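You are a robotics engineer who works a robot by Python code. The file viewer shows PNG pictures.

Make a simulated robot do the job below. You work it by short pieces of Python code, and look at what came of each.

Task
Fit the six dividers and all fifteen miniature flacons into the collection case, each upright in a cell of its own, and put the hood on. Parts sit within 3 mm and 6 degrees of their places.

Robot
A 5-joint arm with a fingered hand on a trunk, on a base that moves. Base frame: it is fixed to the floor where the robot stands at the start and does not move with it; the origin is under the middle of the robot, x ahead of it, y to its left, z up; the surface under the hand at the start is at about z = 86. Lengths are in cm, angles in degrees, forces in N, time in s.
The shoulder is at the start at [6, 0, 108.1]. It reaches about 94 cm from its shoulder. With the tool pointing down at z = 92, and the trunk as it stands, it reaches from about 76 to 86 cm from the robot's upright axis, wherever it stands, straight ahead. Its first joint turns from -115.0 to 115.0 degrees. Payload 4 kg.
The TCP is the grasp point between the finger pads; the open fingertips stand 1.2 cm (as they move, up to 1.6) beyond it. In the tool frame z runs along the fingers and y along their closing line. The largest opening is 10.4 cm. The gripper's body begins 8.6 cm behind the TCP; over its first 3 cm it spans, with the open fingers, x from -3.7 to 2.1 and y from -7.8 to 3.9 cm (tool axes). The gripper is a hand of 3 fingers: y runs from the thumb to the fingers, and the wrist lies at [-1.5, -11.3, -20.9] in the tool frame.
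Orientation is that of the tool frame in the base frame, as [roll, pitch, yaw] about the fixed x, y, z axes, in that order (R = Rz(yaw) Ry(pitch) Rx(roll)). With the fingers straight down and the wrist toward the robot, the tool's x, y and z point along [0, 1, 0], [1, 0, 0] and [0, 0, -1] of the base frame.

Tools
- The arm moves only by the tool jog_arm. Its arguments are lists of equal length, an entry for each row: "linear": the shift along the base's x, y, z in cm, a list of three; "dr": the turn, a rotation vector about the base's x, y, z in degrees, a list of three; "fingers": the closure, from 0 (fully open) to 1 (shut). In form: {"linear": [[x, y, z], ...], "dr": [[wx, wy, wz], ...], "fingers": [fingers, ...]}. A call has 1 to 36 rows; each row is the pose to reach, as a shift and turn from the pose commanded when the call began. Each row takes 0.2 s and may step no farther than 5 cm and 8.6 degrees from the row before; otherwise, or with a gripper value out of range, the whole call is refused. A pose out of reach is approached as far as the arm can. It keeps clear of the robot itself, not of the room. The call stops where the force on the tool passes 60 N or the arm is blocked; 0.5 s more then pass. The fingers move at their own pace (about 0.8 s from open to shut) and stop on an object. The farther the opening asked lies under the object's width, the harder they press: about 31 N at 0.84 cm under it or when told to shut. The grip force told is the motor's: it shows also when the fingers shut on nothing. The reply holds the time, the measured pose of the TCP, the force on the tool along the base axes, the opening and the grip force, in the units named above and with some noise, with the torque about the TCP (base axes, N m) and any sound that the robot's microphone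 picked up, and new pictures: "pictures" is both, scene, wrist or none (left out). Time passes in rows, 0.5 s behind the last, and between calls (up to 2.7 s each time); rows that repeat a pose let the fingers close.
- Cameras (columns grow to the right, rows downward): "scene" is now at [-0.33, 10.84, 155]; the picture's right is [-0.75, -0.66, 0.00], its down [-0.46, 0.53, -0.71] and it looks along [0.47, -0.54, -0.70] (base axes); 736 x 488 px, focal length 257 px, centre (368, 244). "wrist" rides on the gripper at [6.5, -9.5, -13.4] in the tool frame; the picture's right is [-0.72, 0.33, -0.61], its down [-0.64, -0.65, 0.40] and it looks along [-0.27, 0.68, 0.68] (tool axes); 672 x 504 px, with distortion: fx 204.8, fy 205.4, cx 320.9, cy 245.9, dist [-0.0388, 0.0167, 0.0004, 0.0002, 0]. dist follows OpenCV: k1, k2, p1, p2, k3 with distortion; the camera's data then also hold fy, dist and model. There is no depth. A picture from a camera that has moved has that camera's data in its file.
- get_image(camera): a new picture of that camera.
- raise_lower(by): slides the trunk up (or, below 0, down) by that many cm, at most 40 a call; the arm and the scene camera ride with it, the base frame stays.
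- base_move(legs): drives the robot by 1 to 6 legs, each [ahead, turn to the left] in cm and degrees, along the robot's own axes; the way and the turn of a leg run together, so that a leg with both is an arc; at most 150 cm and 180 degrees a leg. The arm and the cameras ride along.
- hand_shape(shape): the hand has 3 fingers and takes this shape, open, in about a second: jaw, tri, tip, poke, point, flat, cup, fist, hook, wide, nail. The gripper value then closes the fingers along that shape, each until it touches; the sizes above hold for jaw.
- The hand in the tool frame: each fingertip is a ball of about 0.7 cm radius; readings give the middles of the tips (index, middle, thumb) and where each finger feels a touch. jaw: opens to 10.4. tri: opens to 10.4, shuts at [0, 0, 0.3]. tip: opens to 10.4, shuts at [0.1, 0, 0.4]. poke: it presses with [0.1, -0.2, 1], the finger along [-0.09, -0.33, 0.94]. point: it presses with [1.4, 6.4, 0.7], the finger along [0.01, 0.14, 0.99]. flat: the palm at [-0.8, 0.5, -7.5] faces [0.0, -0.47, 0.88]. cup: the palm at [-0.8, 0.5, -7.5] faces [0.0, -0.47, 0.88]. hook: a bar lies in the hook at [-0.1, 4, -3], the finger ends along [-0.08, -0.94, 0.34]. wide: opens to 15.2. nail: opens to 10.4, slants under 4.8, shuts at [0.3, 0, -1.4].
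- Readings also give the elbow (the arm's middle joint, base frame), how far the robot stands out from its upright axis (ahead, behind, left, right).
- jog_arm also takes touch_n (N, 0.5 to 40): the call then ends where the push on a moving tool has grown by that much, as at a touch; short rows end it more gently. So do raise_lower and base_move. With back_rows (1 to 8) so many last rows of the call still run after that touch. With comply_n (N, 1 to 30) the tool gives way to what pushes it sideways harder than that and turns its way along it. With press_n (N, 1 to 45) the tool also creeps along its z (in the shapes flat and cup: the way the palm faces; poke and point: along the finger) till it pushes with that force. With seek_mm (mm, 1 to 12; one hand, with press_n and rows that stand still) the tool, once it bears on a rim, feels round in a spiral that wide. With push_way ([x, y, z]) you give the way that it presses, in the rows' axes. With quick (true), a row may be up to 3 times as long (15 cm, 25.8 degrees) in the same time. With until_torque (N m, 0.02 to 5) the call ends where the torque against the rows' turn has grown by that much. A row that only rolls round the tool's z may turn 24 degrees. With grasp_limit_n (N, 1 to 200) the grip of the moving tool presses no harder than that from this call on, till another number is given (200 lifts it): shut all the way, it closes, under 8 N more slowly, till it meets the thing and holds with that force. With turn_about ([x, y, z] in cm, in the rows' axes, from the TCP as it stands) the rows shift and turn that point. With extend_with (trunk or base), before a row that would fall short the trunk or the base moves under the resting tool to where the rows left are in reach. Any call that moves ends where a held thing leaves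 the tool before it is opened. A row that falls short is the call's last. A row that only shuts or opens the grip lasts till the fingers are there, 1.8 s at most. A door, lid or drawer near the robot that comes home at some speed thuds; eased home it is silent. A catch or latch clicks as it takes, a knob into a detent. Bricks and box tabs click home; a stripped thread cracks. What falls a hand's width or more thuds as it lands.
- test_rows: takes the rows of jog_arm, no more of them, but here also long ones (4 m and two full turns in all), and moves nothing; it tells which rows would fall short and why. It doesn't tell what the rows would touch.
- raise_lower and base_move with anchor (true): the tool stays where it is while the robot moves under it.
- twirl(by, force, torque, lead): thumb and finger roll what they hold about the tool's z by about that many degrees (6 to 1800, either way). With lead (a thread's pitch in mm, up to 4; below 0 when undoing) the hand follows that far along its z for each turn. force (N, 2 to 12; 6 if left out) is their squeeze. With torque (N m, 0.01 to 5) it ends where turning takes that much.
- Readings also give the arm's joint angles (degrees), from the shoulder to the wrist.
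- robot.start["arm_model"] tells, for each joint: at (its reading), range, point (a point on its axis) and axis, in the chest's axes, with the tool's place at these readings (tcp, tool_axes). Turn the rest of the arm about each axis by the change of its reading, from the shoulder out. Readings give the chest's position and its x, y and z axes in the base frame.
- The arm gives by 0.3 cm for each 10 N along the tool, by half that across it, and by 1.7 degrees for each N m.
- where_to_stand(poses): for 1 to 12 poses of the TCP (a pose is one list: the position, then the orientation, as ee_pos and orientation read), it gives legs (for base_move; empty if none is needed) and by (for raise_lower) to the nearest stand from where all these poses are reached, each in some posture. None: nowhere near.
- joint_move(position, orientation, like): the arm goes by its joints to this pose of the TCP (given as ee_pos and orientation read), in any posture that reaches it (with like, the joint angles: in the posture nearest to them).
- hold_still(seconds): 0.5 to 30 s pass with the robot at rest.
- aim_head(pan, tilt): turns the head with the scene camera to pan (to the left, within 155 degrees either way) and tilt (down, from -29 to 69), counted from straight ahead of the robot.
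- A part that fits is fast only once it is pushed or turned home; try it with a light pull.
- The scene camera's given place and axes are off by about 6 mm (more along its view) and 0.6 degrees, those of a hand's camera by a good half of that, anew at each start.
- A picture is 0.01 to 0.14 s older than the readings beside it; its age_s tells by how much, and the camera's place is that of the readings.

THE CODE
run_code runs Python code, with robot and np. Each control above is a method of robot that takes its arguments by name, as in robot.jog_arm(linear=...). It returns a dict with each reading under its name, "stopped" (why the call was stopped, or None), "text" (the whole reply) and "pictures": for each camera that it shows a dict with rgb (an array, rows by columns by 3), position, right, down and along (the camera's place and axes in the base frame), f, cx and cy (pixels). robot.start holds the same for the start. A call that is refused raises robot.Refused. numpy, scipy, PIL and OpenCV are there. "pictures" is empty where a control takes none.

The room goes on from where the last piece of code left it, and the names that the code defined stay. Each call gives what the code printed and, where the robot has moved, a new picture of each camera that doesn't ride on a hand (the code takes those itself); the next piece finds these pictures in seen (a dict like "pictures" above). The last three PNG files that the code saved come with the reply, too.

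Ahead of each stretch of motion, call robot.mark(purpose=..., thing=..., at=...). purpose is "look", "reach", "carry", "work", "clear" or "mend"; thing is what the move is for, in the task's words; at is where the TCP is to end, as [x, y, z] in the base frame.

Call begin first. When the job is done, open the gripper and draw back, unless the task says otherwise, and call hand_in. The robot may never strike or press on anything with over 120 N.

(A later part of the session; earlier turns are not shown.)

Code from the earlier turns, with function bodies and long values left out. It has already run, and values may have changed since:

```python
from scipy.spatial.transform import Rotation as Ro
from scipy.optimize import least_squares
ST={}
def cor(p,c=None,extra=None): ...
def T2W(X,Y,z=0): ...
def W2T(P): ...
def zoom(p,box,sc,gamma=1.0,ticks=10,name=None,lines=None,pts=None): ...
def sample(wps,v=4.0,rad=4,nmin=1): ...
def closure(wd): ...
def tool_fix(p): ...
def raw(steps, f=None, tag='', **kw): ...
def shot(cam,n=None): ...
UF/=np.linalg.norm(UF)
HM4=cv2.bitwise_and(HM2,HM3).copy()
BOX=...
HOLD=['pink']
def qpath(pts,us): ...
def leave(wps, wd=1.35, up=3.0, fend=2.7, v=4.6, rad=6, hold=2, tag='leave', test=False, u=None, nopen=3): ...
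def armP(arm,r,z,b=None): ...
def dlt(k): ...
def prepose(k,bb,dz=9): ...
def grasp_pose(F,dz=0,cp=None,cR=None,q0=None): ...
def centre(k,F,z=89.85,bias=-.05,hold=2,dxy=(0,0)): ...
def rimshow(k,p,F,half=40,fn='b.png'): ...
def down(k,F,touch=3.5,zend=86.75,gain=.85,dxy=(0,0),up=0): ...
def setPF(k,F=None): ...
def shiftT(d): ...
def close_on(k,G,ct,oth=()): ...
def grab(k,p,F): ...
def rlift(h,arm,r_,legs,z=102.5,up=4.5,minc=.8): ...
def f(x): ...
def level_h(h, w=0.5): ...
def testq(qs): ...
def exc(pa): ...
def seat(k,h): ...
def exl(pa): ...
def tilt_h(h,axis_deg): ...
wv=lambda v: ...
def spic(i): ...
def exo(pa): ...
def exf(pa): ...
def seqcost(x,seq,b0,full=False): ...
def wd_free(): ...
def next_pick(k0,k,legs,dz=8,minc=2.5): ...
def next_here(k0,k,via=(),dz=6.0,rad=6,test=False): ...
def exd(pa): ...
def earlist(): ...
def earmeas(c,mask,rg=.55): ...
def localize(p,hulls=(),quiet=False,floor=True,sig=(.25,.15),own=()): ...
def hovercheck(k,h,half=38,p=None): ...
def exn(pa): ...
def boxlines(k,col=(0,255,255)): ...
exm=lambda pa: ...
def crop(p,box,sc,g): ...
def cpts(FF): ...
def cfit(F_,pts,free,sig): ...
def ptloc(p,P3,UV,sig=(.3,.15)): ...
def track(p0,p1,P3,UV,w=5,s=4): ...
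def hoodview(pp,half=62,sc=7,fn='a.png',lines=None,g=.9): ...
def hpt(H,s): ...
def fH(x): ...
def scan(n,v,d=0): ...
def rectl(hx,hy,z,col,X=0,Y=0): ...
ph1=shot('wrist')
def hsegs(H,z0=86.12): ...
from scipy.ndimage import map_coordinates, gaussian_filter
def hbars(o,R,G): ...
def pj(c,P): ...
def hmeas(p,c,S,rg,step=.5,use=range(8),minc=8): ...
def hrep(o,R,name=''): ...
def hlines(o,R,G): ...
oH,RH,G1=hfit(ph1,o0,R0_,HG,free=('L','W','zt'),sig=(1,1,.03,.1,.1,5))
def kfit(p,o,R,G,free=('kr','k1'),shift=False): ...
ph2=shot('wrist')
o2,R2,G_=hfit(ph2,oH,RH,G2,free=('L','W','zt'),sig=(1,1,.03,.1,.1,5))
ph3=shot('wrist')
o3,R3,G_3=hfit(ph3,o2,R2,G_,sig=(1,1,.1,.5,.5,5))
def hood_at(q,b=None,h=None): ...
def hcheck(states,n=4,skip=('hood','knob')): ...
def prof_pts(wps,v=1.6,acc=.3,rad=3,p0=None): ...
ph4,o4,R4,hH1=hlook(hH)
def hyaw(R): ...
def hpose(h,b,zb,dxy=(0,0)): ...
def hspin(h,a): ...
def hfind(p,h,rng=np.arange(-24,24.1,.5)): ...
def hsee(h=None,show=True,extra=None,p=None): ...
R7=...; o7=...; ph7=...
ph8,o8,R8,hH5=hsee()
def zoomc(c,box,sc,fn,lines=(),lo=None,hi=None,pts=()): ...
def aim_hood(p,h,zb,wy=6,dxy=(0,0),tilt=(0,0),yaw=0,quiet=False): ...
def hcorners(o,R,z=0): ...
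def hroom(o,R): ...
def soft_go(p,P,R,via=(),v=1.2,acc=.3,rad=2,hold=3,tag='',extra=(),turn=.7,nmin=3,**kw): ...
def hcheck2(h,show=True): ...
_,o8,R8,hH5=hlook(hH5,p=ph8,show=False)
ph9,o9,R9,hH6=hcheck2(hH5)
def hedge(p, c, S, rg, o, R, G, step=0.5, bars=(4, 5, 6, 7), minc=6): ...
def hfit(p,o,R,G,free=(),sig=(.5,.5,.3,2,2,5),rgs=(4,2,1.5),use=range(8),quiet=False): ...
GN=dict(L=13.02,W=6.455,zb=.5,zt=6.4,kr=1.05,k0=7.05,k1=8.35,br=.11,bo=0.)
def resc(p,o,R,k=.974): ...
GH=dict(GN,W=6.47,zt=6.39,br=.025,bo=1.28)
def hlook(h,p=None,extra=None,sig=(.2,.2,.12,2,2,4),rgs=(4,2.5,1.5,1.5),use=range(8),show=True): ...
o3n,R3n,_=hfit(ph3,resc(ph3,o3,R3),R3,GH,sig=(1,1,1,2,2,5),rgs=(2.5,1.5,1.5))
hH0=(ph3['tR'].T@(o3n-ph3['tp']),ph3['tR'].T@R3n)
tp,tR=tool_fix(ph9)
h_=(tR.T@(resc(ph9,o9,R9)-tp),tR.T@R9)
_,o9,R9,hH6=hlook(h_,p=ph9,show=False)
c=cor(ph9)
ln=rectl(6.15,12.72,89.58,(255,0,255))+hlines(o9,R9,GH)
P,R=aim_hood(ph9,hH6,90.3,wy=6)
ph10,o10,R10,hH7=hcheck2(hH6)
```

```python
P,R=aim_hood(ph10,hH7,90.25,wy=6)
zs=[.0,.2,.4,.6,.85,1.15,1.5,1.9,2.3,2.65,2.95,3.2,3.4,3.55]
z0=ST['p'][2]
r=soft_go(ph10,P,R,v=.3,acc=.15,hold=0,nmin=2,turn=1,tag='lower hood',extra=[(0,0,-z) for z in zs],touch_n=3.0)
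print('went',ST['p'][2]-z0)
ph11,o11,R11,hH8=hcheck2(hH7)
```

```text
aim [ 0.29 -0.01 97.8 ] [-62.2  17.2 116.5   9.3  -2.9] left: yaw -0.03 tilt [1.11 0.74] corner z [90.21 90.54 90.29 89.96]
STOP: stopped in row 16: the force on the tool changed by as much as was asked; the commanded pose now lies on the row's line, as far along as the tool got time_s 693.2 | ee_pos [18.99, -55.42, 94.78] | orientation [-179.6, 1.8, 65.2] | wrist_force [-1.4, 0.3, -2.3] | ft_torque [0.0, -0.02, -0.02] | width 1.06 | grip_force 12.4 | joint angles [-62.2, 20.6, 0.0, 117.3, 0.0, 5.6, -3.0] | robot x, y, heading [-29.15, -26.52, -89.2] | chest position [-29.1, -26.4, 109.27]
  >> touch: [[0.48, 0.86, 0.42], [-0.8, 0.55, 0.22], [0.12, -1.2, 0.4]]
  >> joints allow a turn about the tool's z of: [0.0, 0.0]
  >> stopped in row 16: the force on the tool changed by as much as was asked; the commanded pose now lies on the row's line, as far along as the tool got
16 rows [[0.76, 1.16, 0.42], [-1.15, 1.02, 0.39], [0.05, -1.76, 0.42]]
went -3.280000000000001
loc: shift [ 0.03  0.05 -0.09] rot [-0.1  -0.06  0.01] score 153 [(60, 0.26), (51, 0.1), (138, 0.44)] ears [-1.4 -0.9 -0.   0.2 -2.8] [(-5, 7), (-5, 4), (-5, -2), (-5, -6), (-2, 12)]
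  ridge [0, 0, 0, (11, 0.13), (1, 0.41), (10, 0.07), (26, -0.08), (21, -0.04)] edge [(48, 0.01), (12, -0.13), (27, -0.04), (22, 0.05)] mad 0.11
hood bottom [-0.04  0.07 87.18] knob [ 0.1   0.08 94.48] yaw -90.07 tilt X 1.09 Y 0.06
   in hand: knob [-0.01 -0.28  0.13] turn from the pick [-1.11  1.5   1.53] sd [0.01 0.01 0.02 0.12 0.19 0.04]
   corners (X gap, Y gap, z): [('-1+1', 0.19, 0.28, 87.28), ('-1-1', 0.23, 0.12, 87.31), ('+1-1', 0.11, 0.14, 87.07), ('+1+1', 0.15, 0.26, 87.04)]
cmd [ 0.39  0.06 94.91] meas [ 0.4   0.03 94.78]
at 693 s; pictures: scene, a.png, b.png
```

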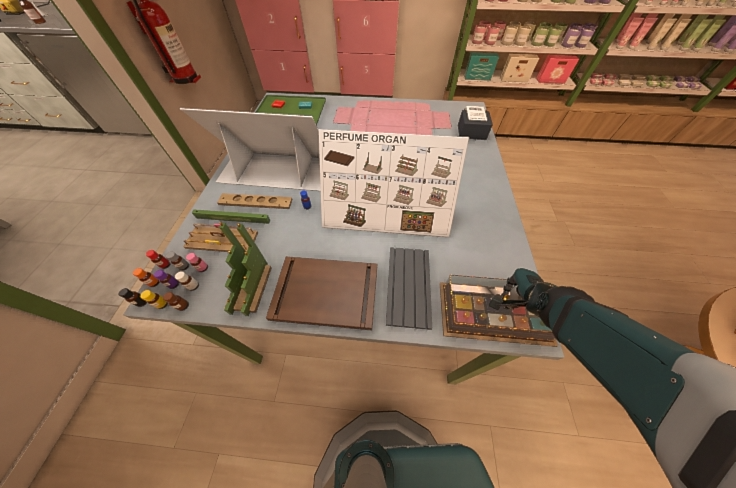

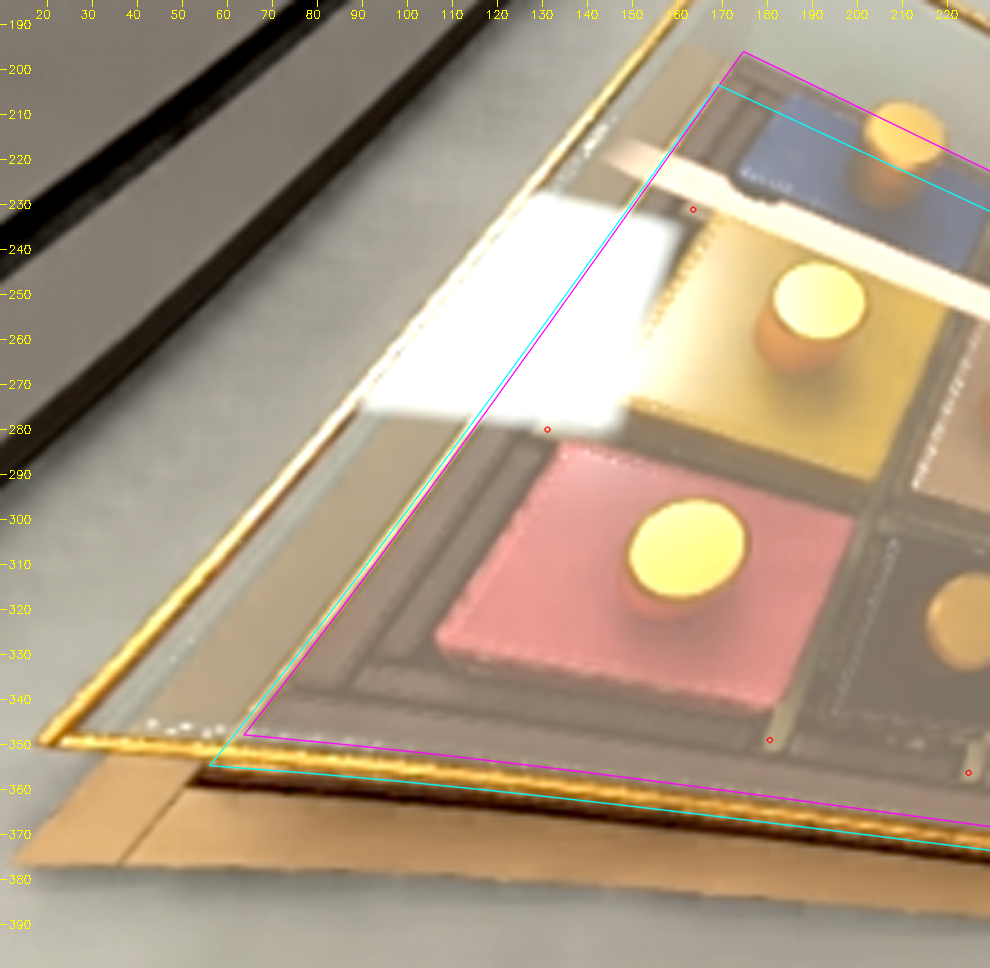

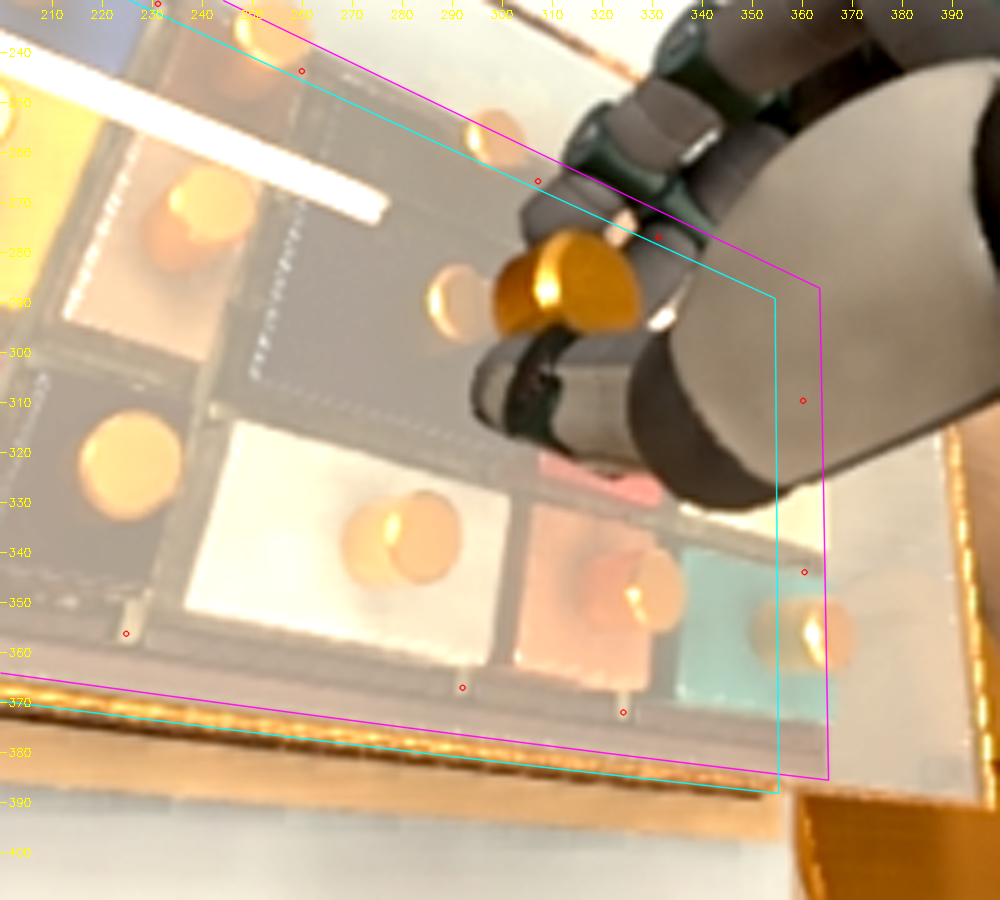

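```python
robot.mark(purpose='work',thing='hood',at=T2W(0.3,0,94.5).round(1).tolist())
z0=ST['p'][2]
r=raw([(-.05,0,-.12),(-.1,0,-.24),(-.12,0,-.36),(-.12,0,-.48),(-.12,0,-.6),(-.12,0,-.72)],tag='press hood',touch_n=8)
print('went',ST['p'][2]-z0)
ph12,o12,R12,hH9=hcheck2(hH8)
```

```text
STOP: stopped in row 6: the force on the tool changed by as much as was asked; the commanded pose now lies on the row's line, as far along as the tool got time_s 695.0 | ee_pos [18.73, -55.38, 94.69] | orientation [-179.7, 1.8, 65.4] | wrist_force [-1.6, -0.8, -0.3] | ft_torque [-0.01, 0.01, 0.05] | width 1.13 | grip_force 12.1 | joint angles [-62.3, 20.6, 0.0, 117.6, 0.0, 5.1, -3.0] | robot x, y, heading [-29.15, -26.52, -89.2] | chest position [-29.11, -26.4, 109.27]
  >> touch: [[0.45, 0.88, 0.37], [-0.73, 0.6, 0.36], [0.15, -1.14, 0.34]]
  >> joints allow a turn about the tool's z of: [0.0, 0.0]
  >> stopped in row 6: the force on the tool changed by as much as was asked; the commanded pose now lies on the row's line, as far along as the tool got
went -0.09000000000000341
loc: shift [-0.09 -0.01  0.04] rot [-0.14  0.    0.07] score 155 [(60, 0.2), (51, 0.12), (110, 0.58)] ears [-1.3 -0.1  0.3 -0.2 -0. ] [(-5, 7), (-5, -2), (-5, -6), (-2, 12), (3, 12)]
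  ridge [0, 0, (1, -1.17), (12, 0.15), (3, 0.07), (10, 0.09), (26, -0.06), (19, -0.03)] edge [(38, 0.01), (12, -0.15), (26, -0.05), (23, 0.03)] mad 0.13
hood bottom [ 0.01  0.11 87.11] knob [ 0.    0.12 94.41] yaw -90.00 tilt X -0.01 Y 0.06
   in hand: knob [-0.07 -0.27  0.12] turn from the pick [-2.01  1.83  1.6 ] sd [0.01 0.01 0.02 0.12 0.2  0.04]
   corners (X gap, Y gap, z): [('-1+1', 0.16, 0.31, 87.09), ('-1-1', 0.17, 0.09, 87.12), ('+1-1', 0.17, 0.09, 87.12), ('+1+1', 0.18, 0.31, 87.09)]
cmd [ 0.28  0.06 94.62] meas [ 0.14  0.04 94.69]
at 695 s; pictures: scene, a.png, b.png
```

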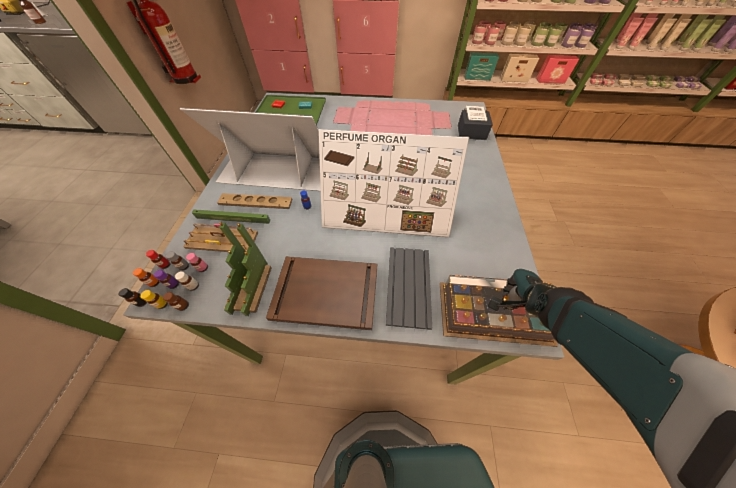

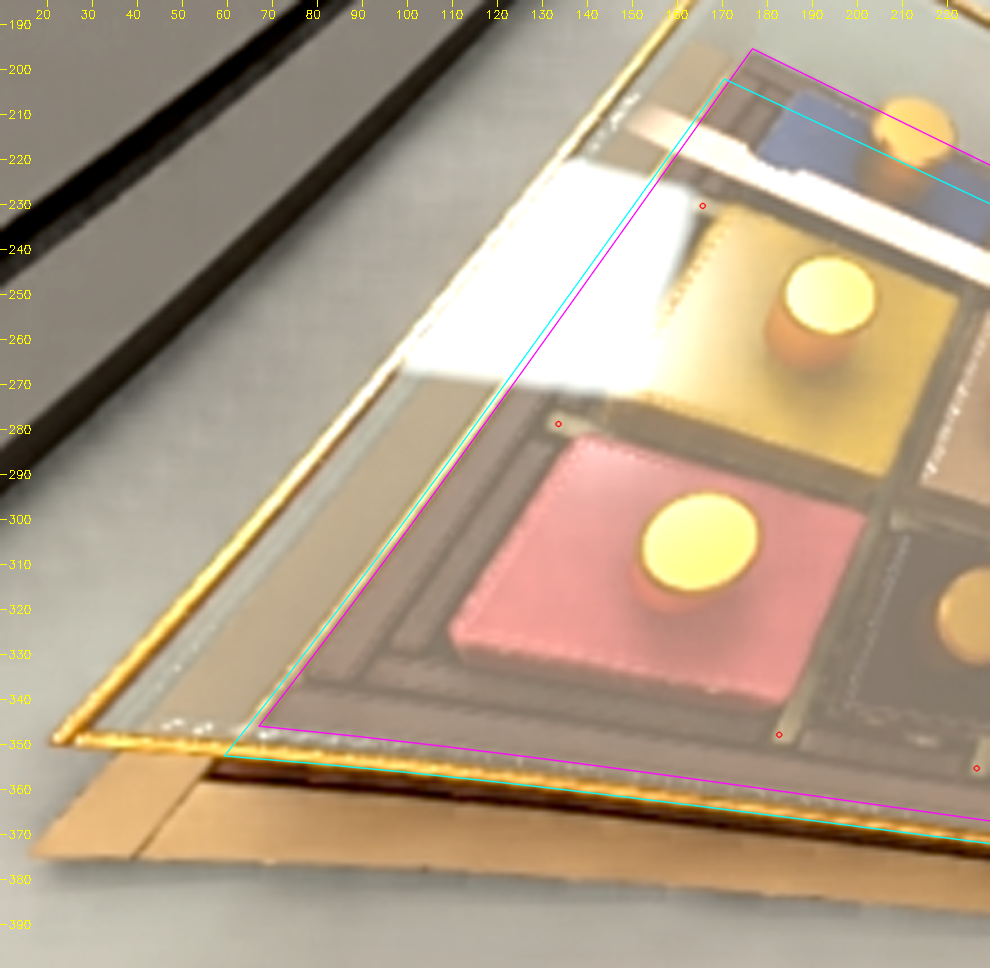

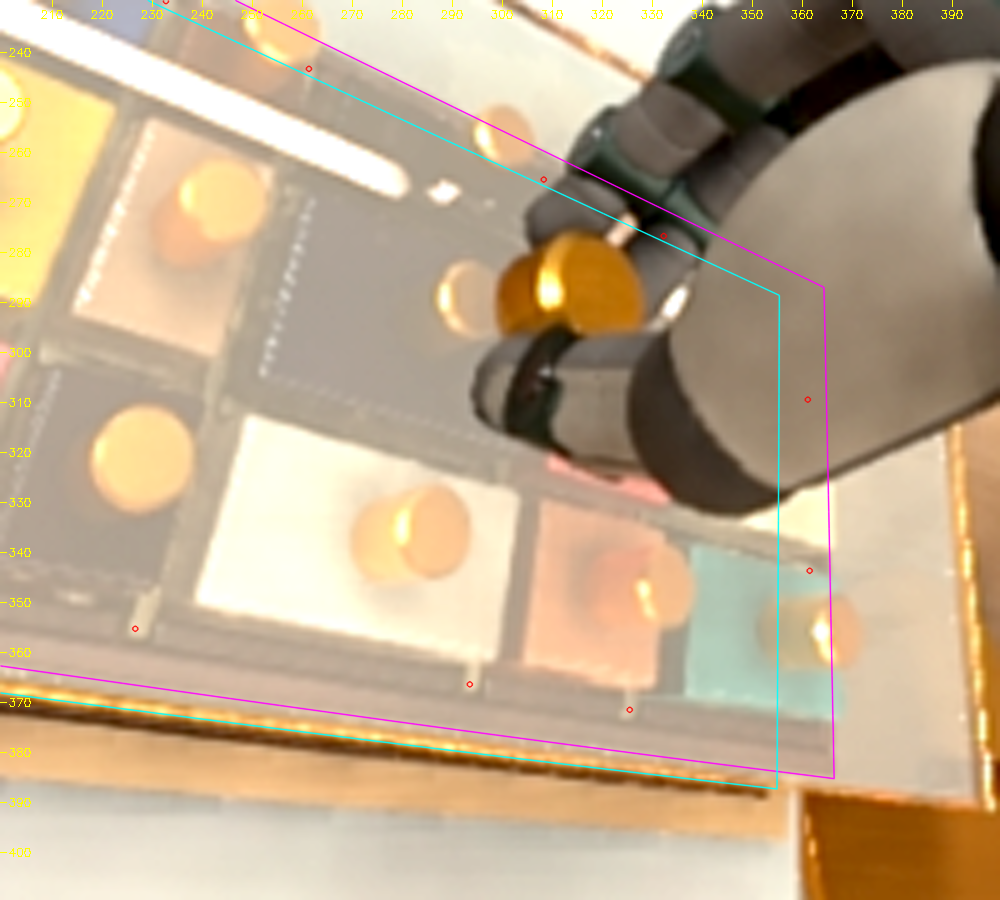

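```python
BOX['hoodon']=(-6.7,6.7,-13.2,13.2,93.6)
Pend=armP(52,45,109); print(W2T(Pend))
leave([Pend],wd=3.5,up=3.0,fend=10.4,v=3.5,test=True); print(closure(3.5),closure(10.4))
pts,t=sample([ST['p'],ST['p']+[0,0,7],Pend],3.5,4,1); print(testq(qpath(pts,[UF]*len(pts))))
```

```text
[-10.52  -4.36 109.  ]
rows 15 [('hoodon', 8.8), ('case', 9.6), ('sheetA', 31.6), ('sheetfoot', 36.7)]
0.6737704918032787 0.0
every row is in reach
fingertips at the last pose, as now bent (base frame): [[8.9, -58.8, 108.6], [7.7, -60.0, 108.7], [6.3, -57.4, 108.6]]
at 695 s; pictures: scene
```

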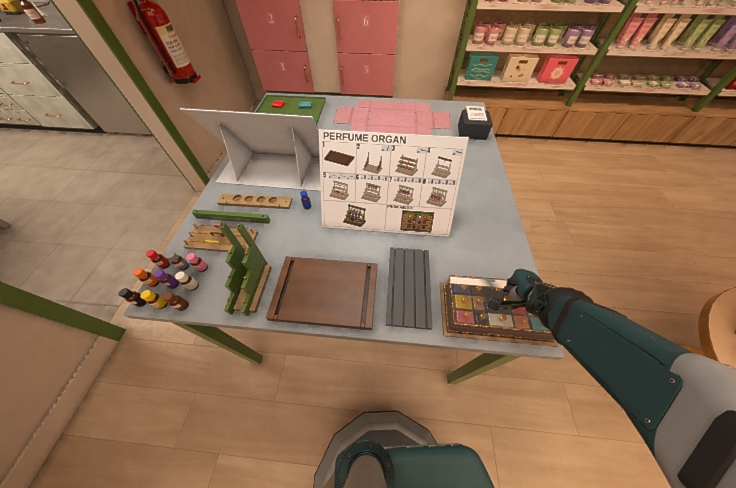

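```python
robot.mark(purpose='clear',thing='hood',at=Pend.round(1).tolist())
r=leave([Pend],wd=3.5,up=3.0,fend=10.4,v=3.5,hold=3); HOLD[0]=None
pf=shot('wrist'); pf['mask']=HM4; pf['extra']=np.zeros(6); localize(pf,[])
of,Rf,_=hfit(pf,o12,R12,GH,sig=(.3,.3,.3,1,1,2),rgs=(3,2,1.5)); hrep(of,Rf,'hood at the end')
c=cor(pf); u,v=pj(c,T2W(0,0,90))[0].astype(int); print(u,v)
zoom(c,(max(0,u-140),v-100,u+100,v+100),4,.8,20,'a.png'); zoom(c,(max(0,u-140),v-100,u+100,v+100),4,.8,20,'b.png',lines=hlines(of,Rf,GH))
ps=shot('scene'); c=cor(ps); u,v=pj(c,T2W(0,0,89))[0].astype(int); zoom(c,(u-75,v-50,u+75,v+55),7,.8,20,'c.png')
```

```text
rows 16 [('hoodon', 8.8), ('case', 9.6), ('sheetA', 31.6), ('sheetfoot', 36.7)]
STOP: None time_s 699.0 | ee_pos [7.61, -58.51, 109.14] | orientation [177.8, 0.2, 52.7] | wrist_force [-0.5, -0.3, -0.1] | ft_torque [0.0, 0.02, -0.01] | width 9.74 | grip_force 0.1 | joint angles [-52.0, -6.6, 0.0, 125.5, 0.0, 22.0, -0.1] | robot x, y, heading [-29.15, -26.52, -89.2] | chest position [-29.11, -26.39, 109.27]
  >> mean force: [-0.17, 0.21, 0.1]
  >> joints allow a turn about the tool's z of: [0.0, 0.0]
loc: shift [-0.17  0.07  0.09] rot [ 0.03 -0.1  -0.31] score 137 [(91, 0.4), (21, 0.14), (121, 0.51)] ears [-0.7 -0.7  0.5 -0.4  0.2  3.5 -0.8] [(5, 7), (-5, 7), (5, 4), (-5, 4), (5, -6), (3, 12), (3, -12)]
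  ridge [(11, 0.25), 0, (2, -1.75), (10, -0.1), (38, -0.07), 0, (43, -0.04), (22, 0.01)] edge [(40, -0.1), (23, 0.13), (50, -0.08), (24, -0.02)] mad 0.11
hood at the end bottom [-0.16  0.11 87.26] knob [-0.14  0.11 94.56] yaw -90.31 tilt X 0.19 Y 0.00
213 255
at 703 s; pictures: scene, a.png, b.png, c.png
```

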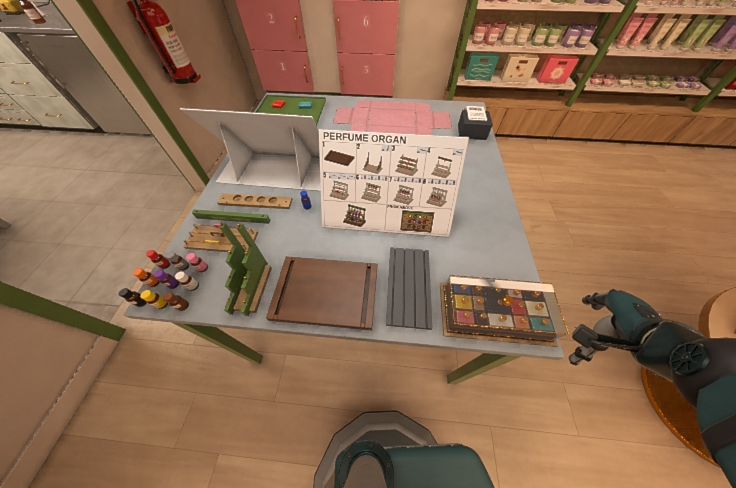

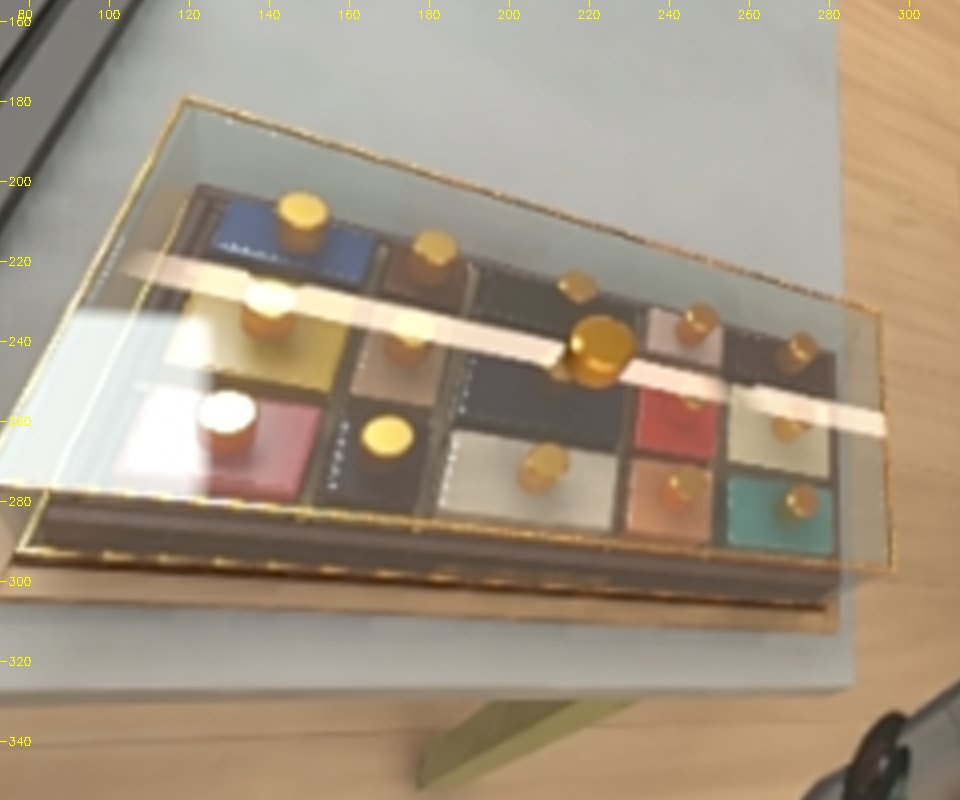

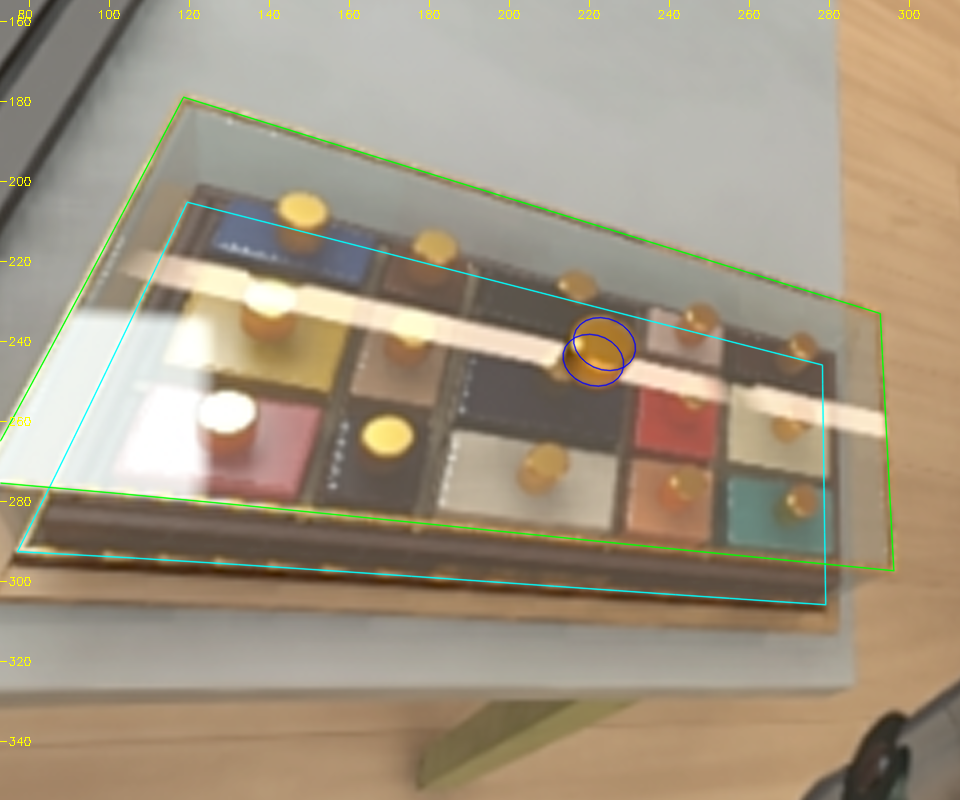

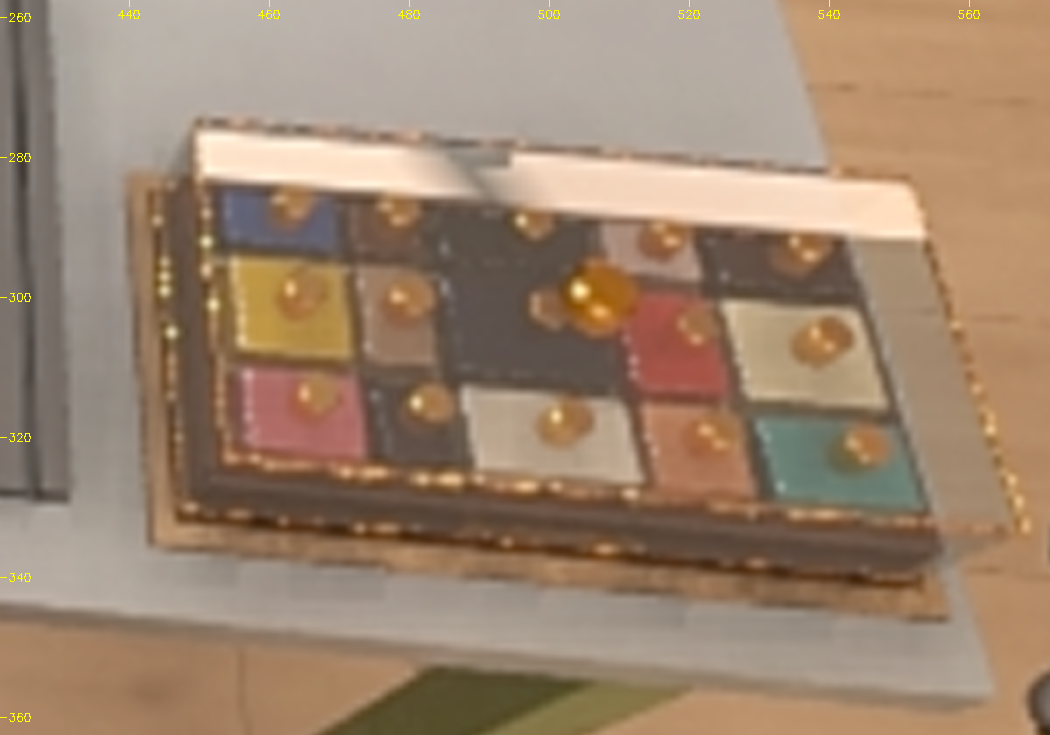

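Request:
hand_in()

```text
Handed in.
```

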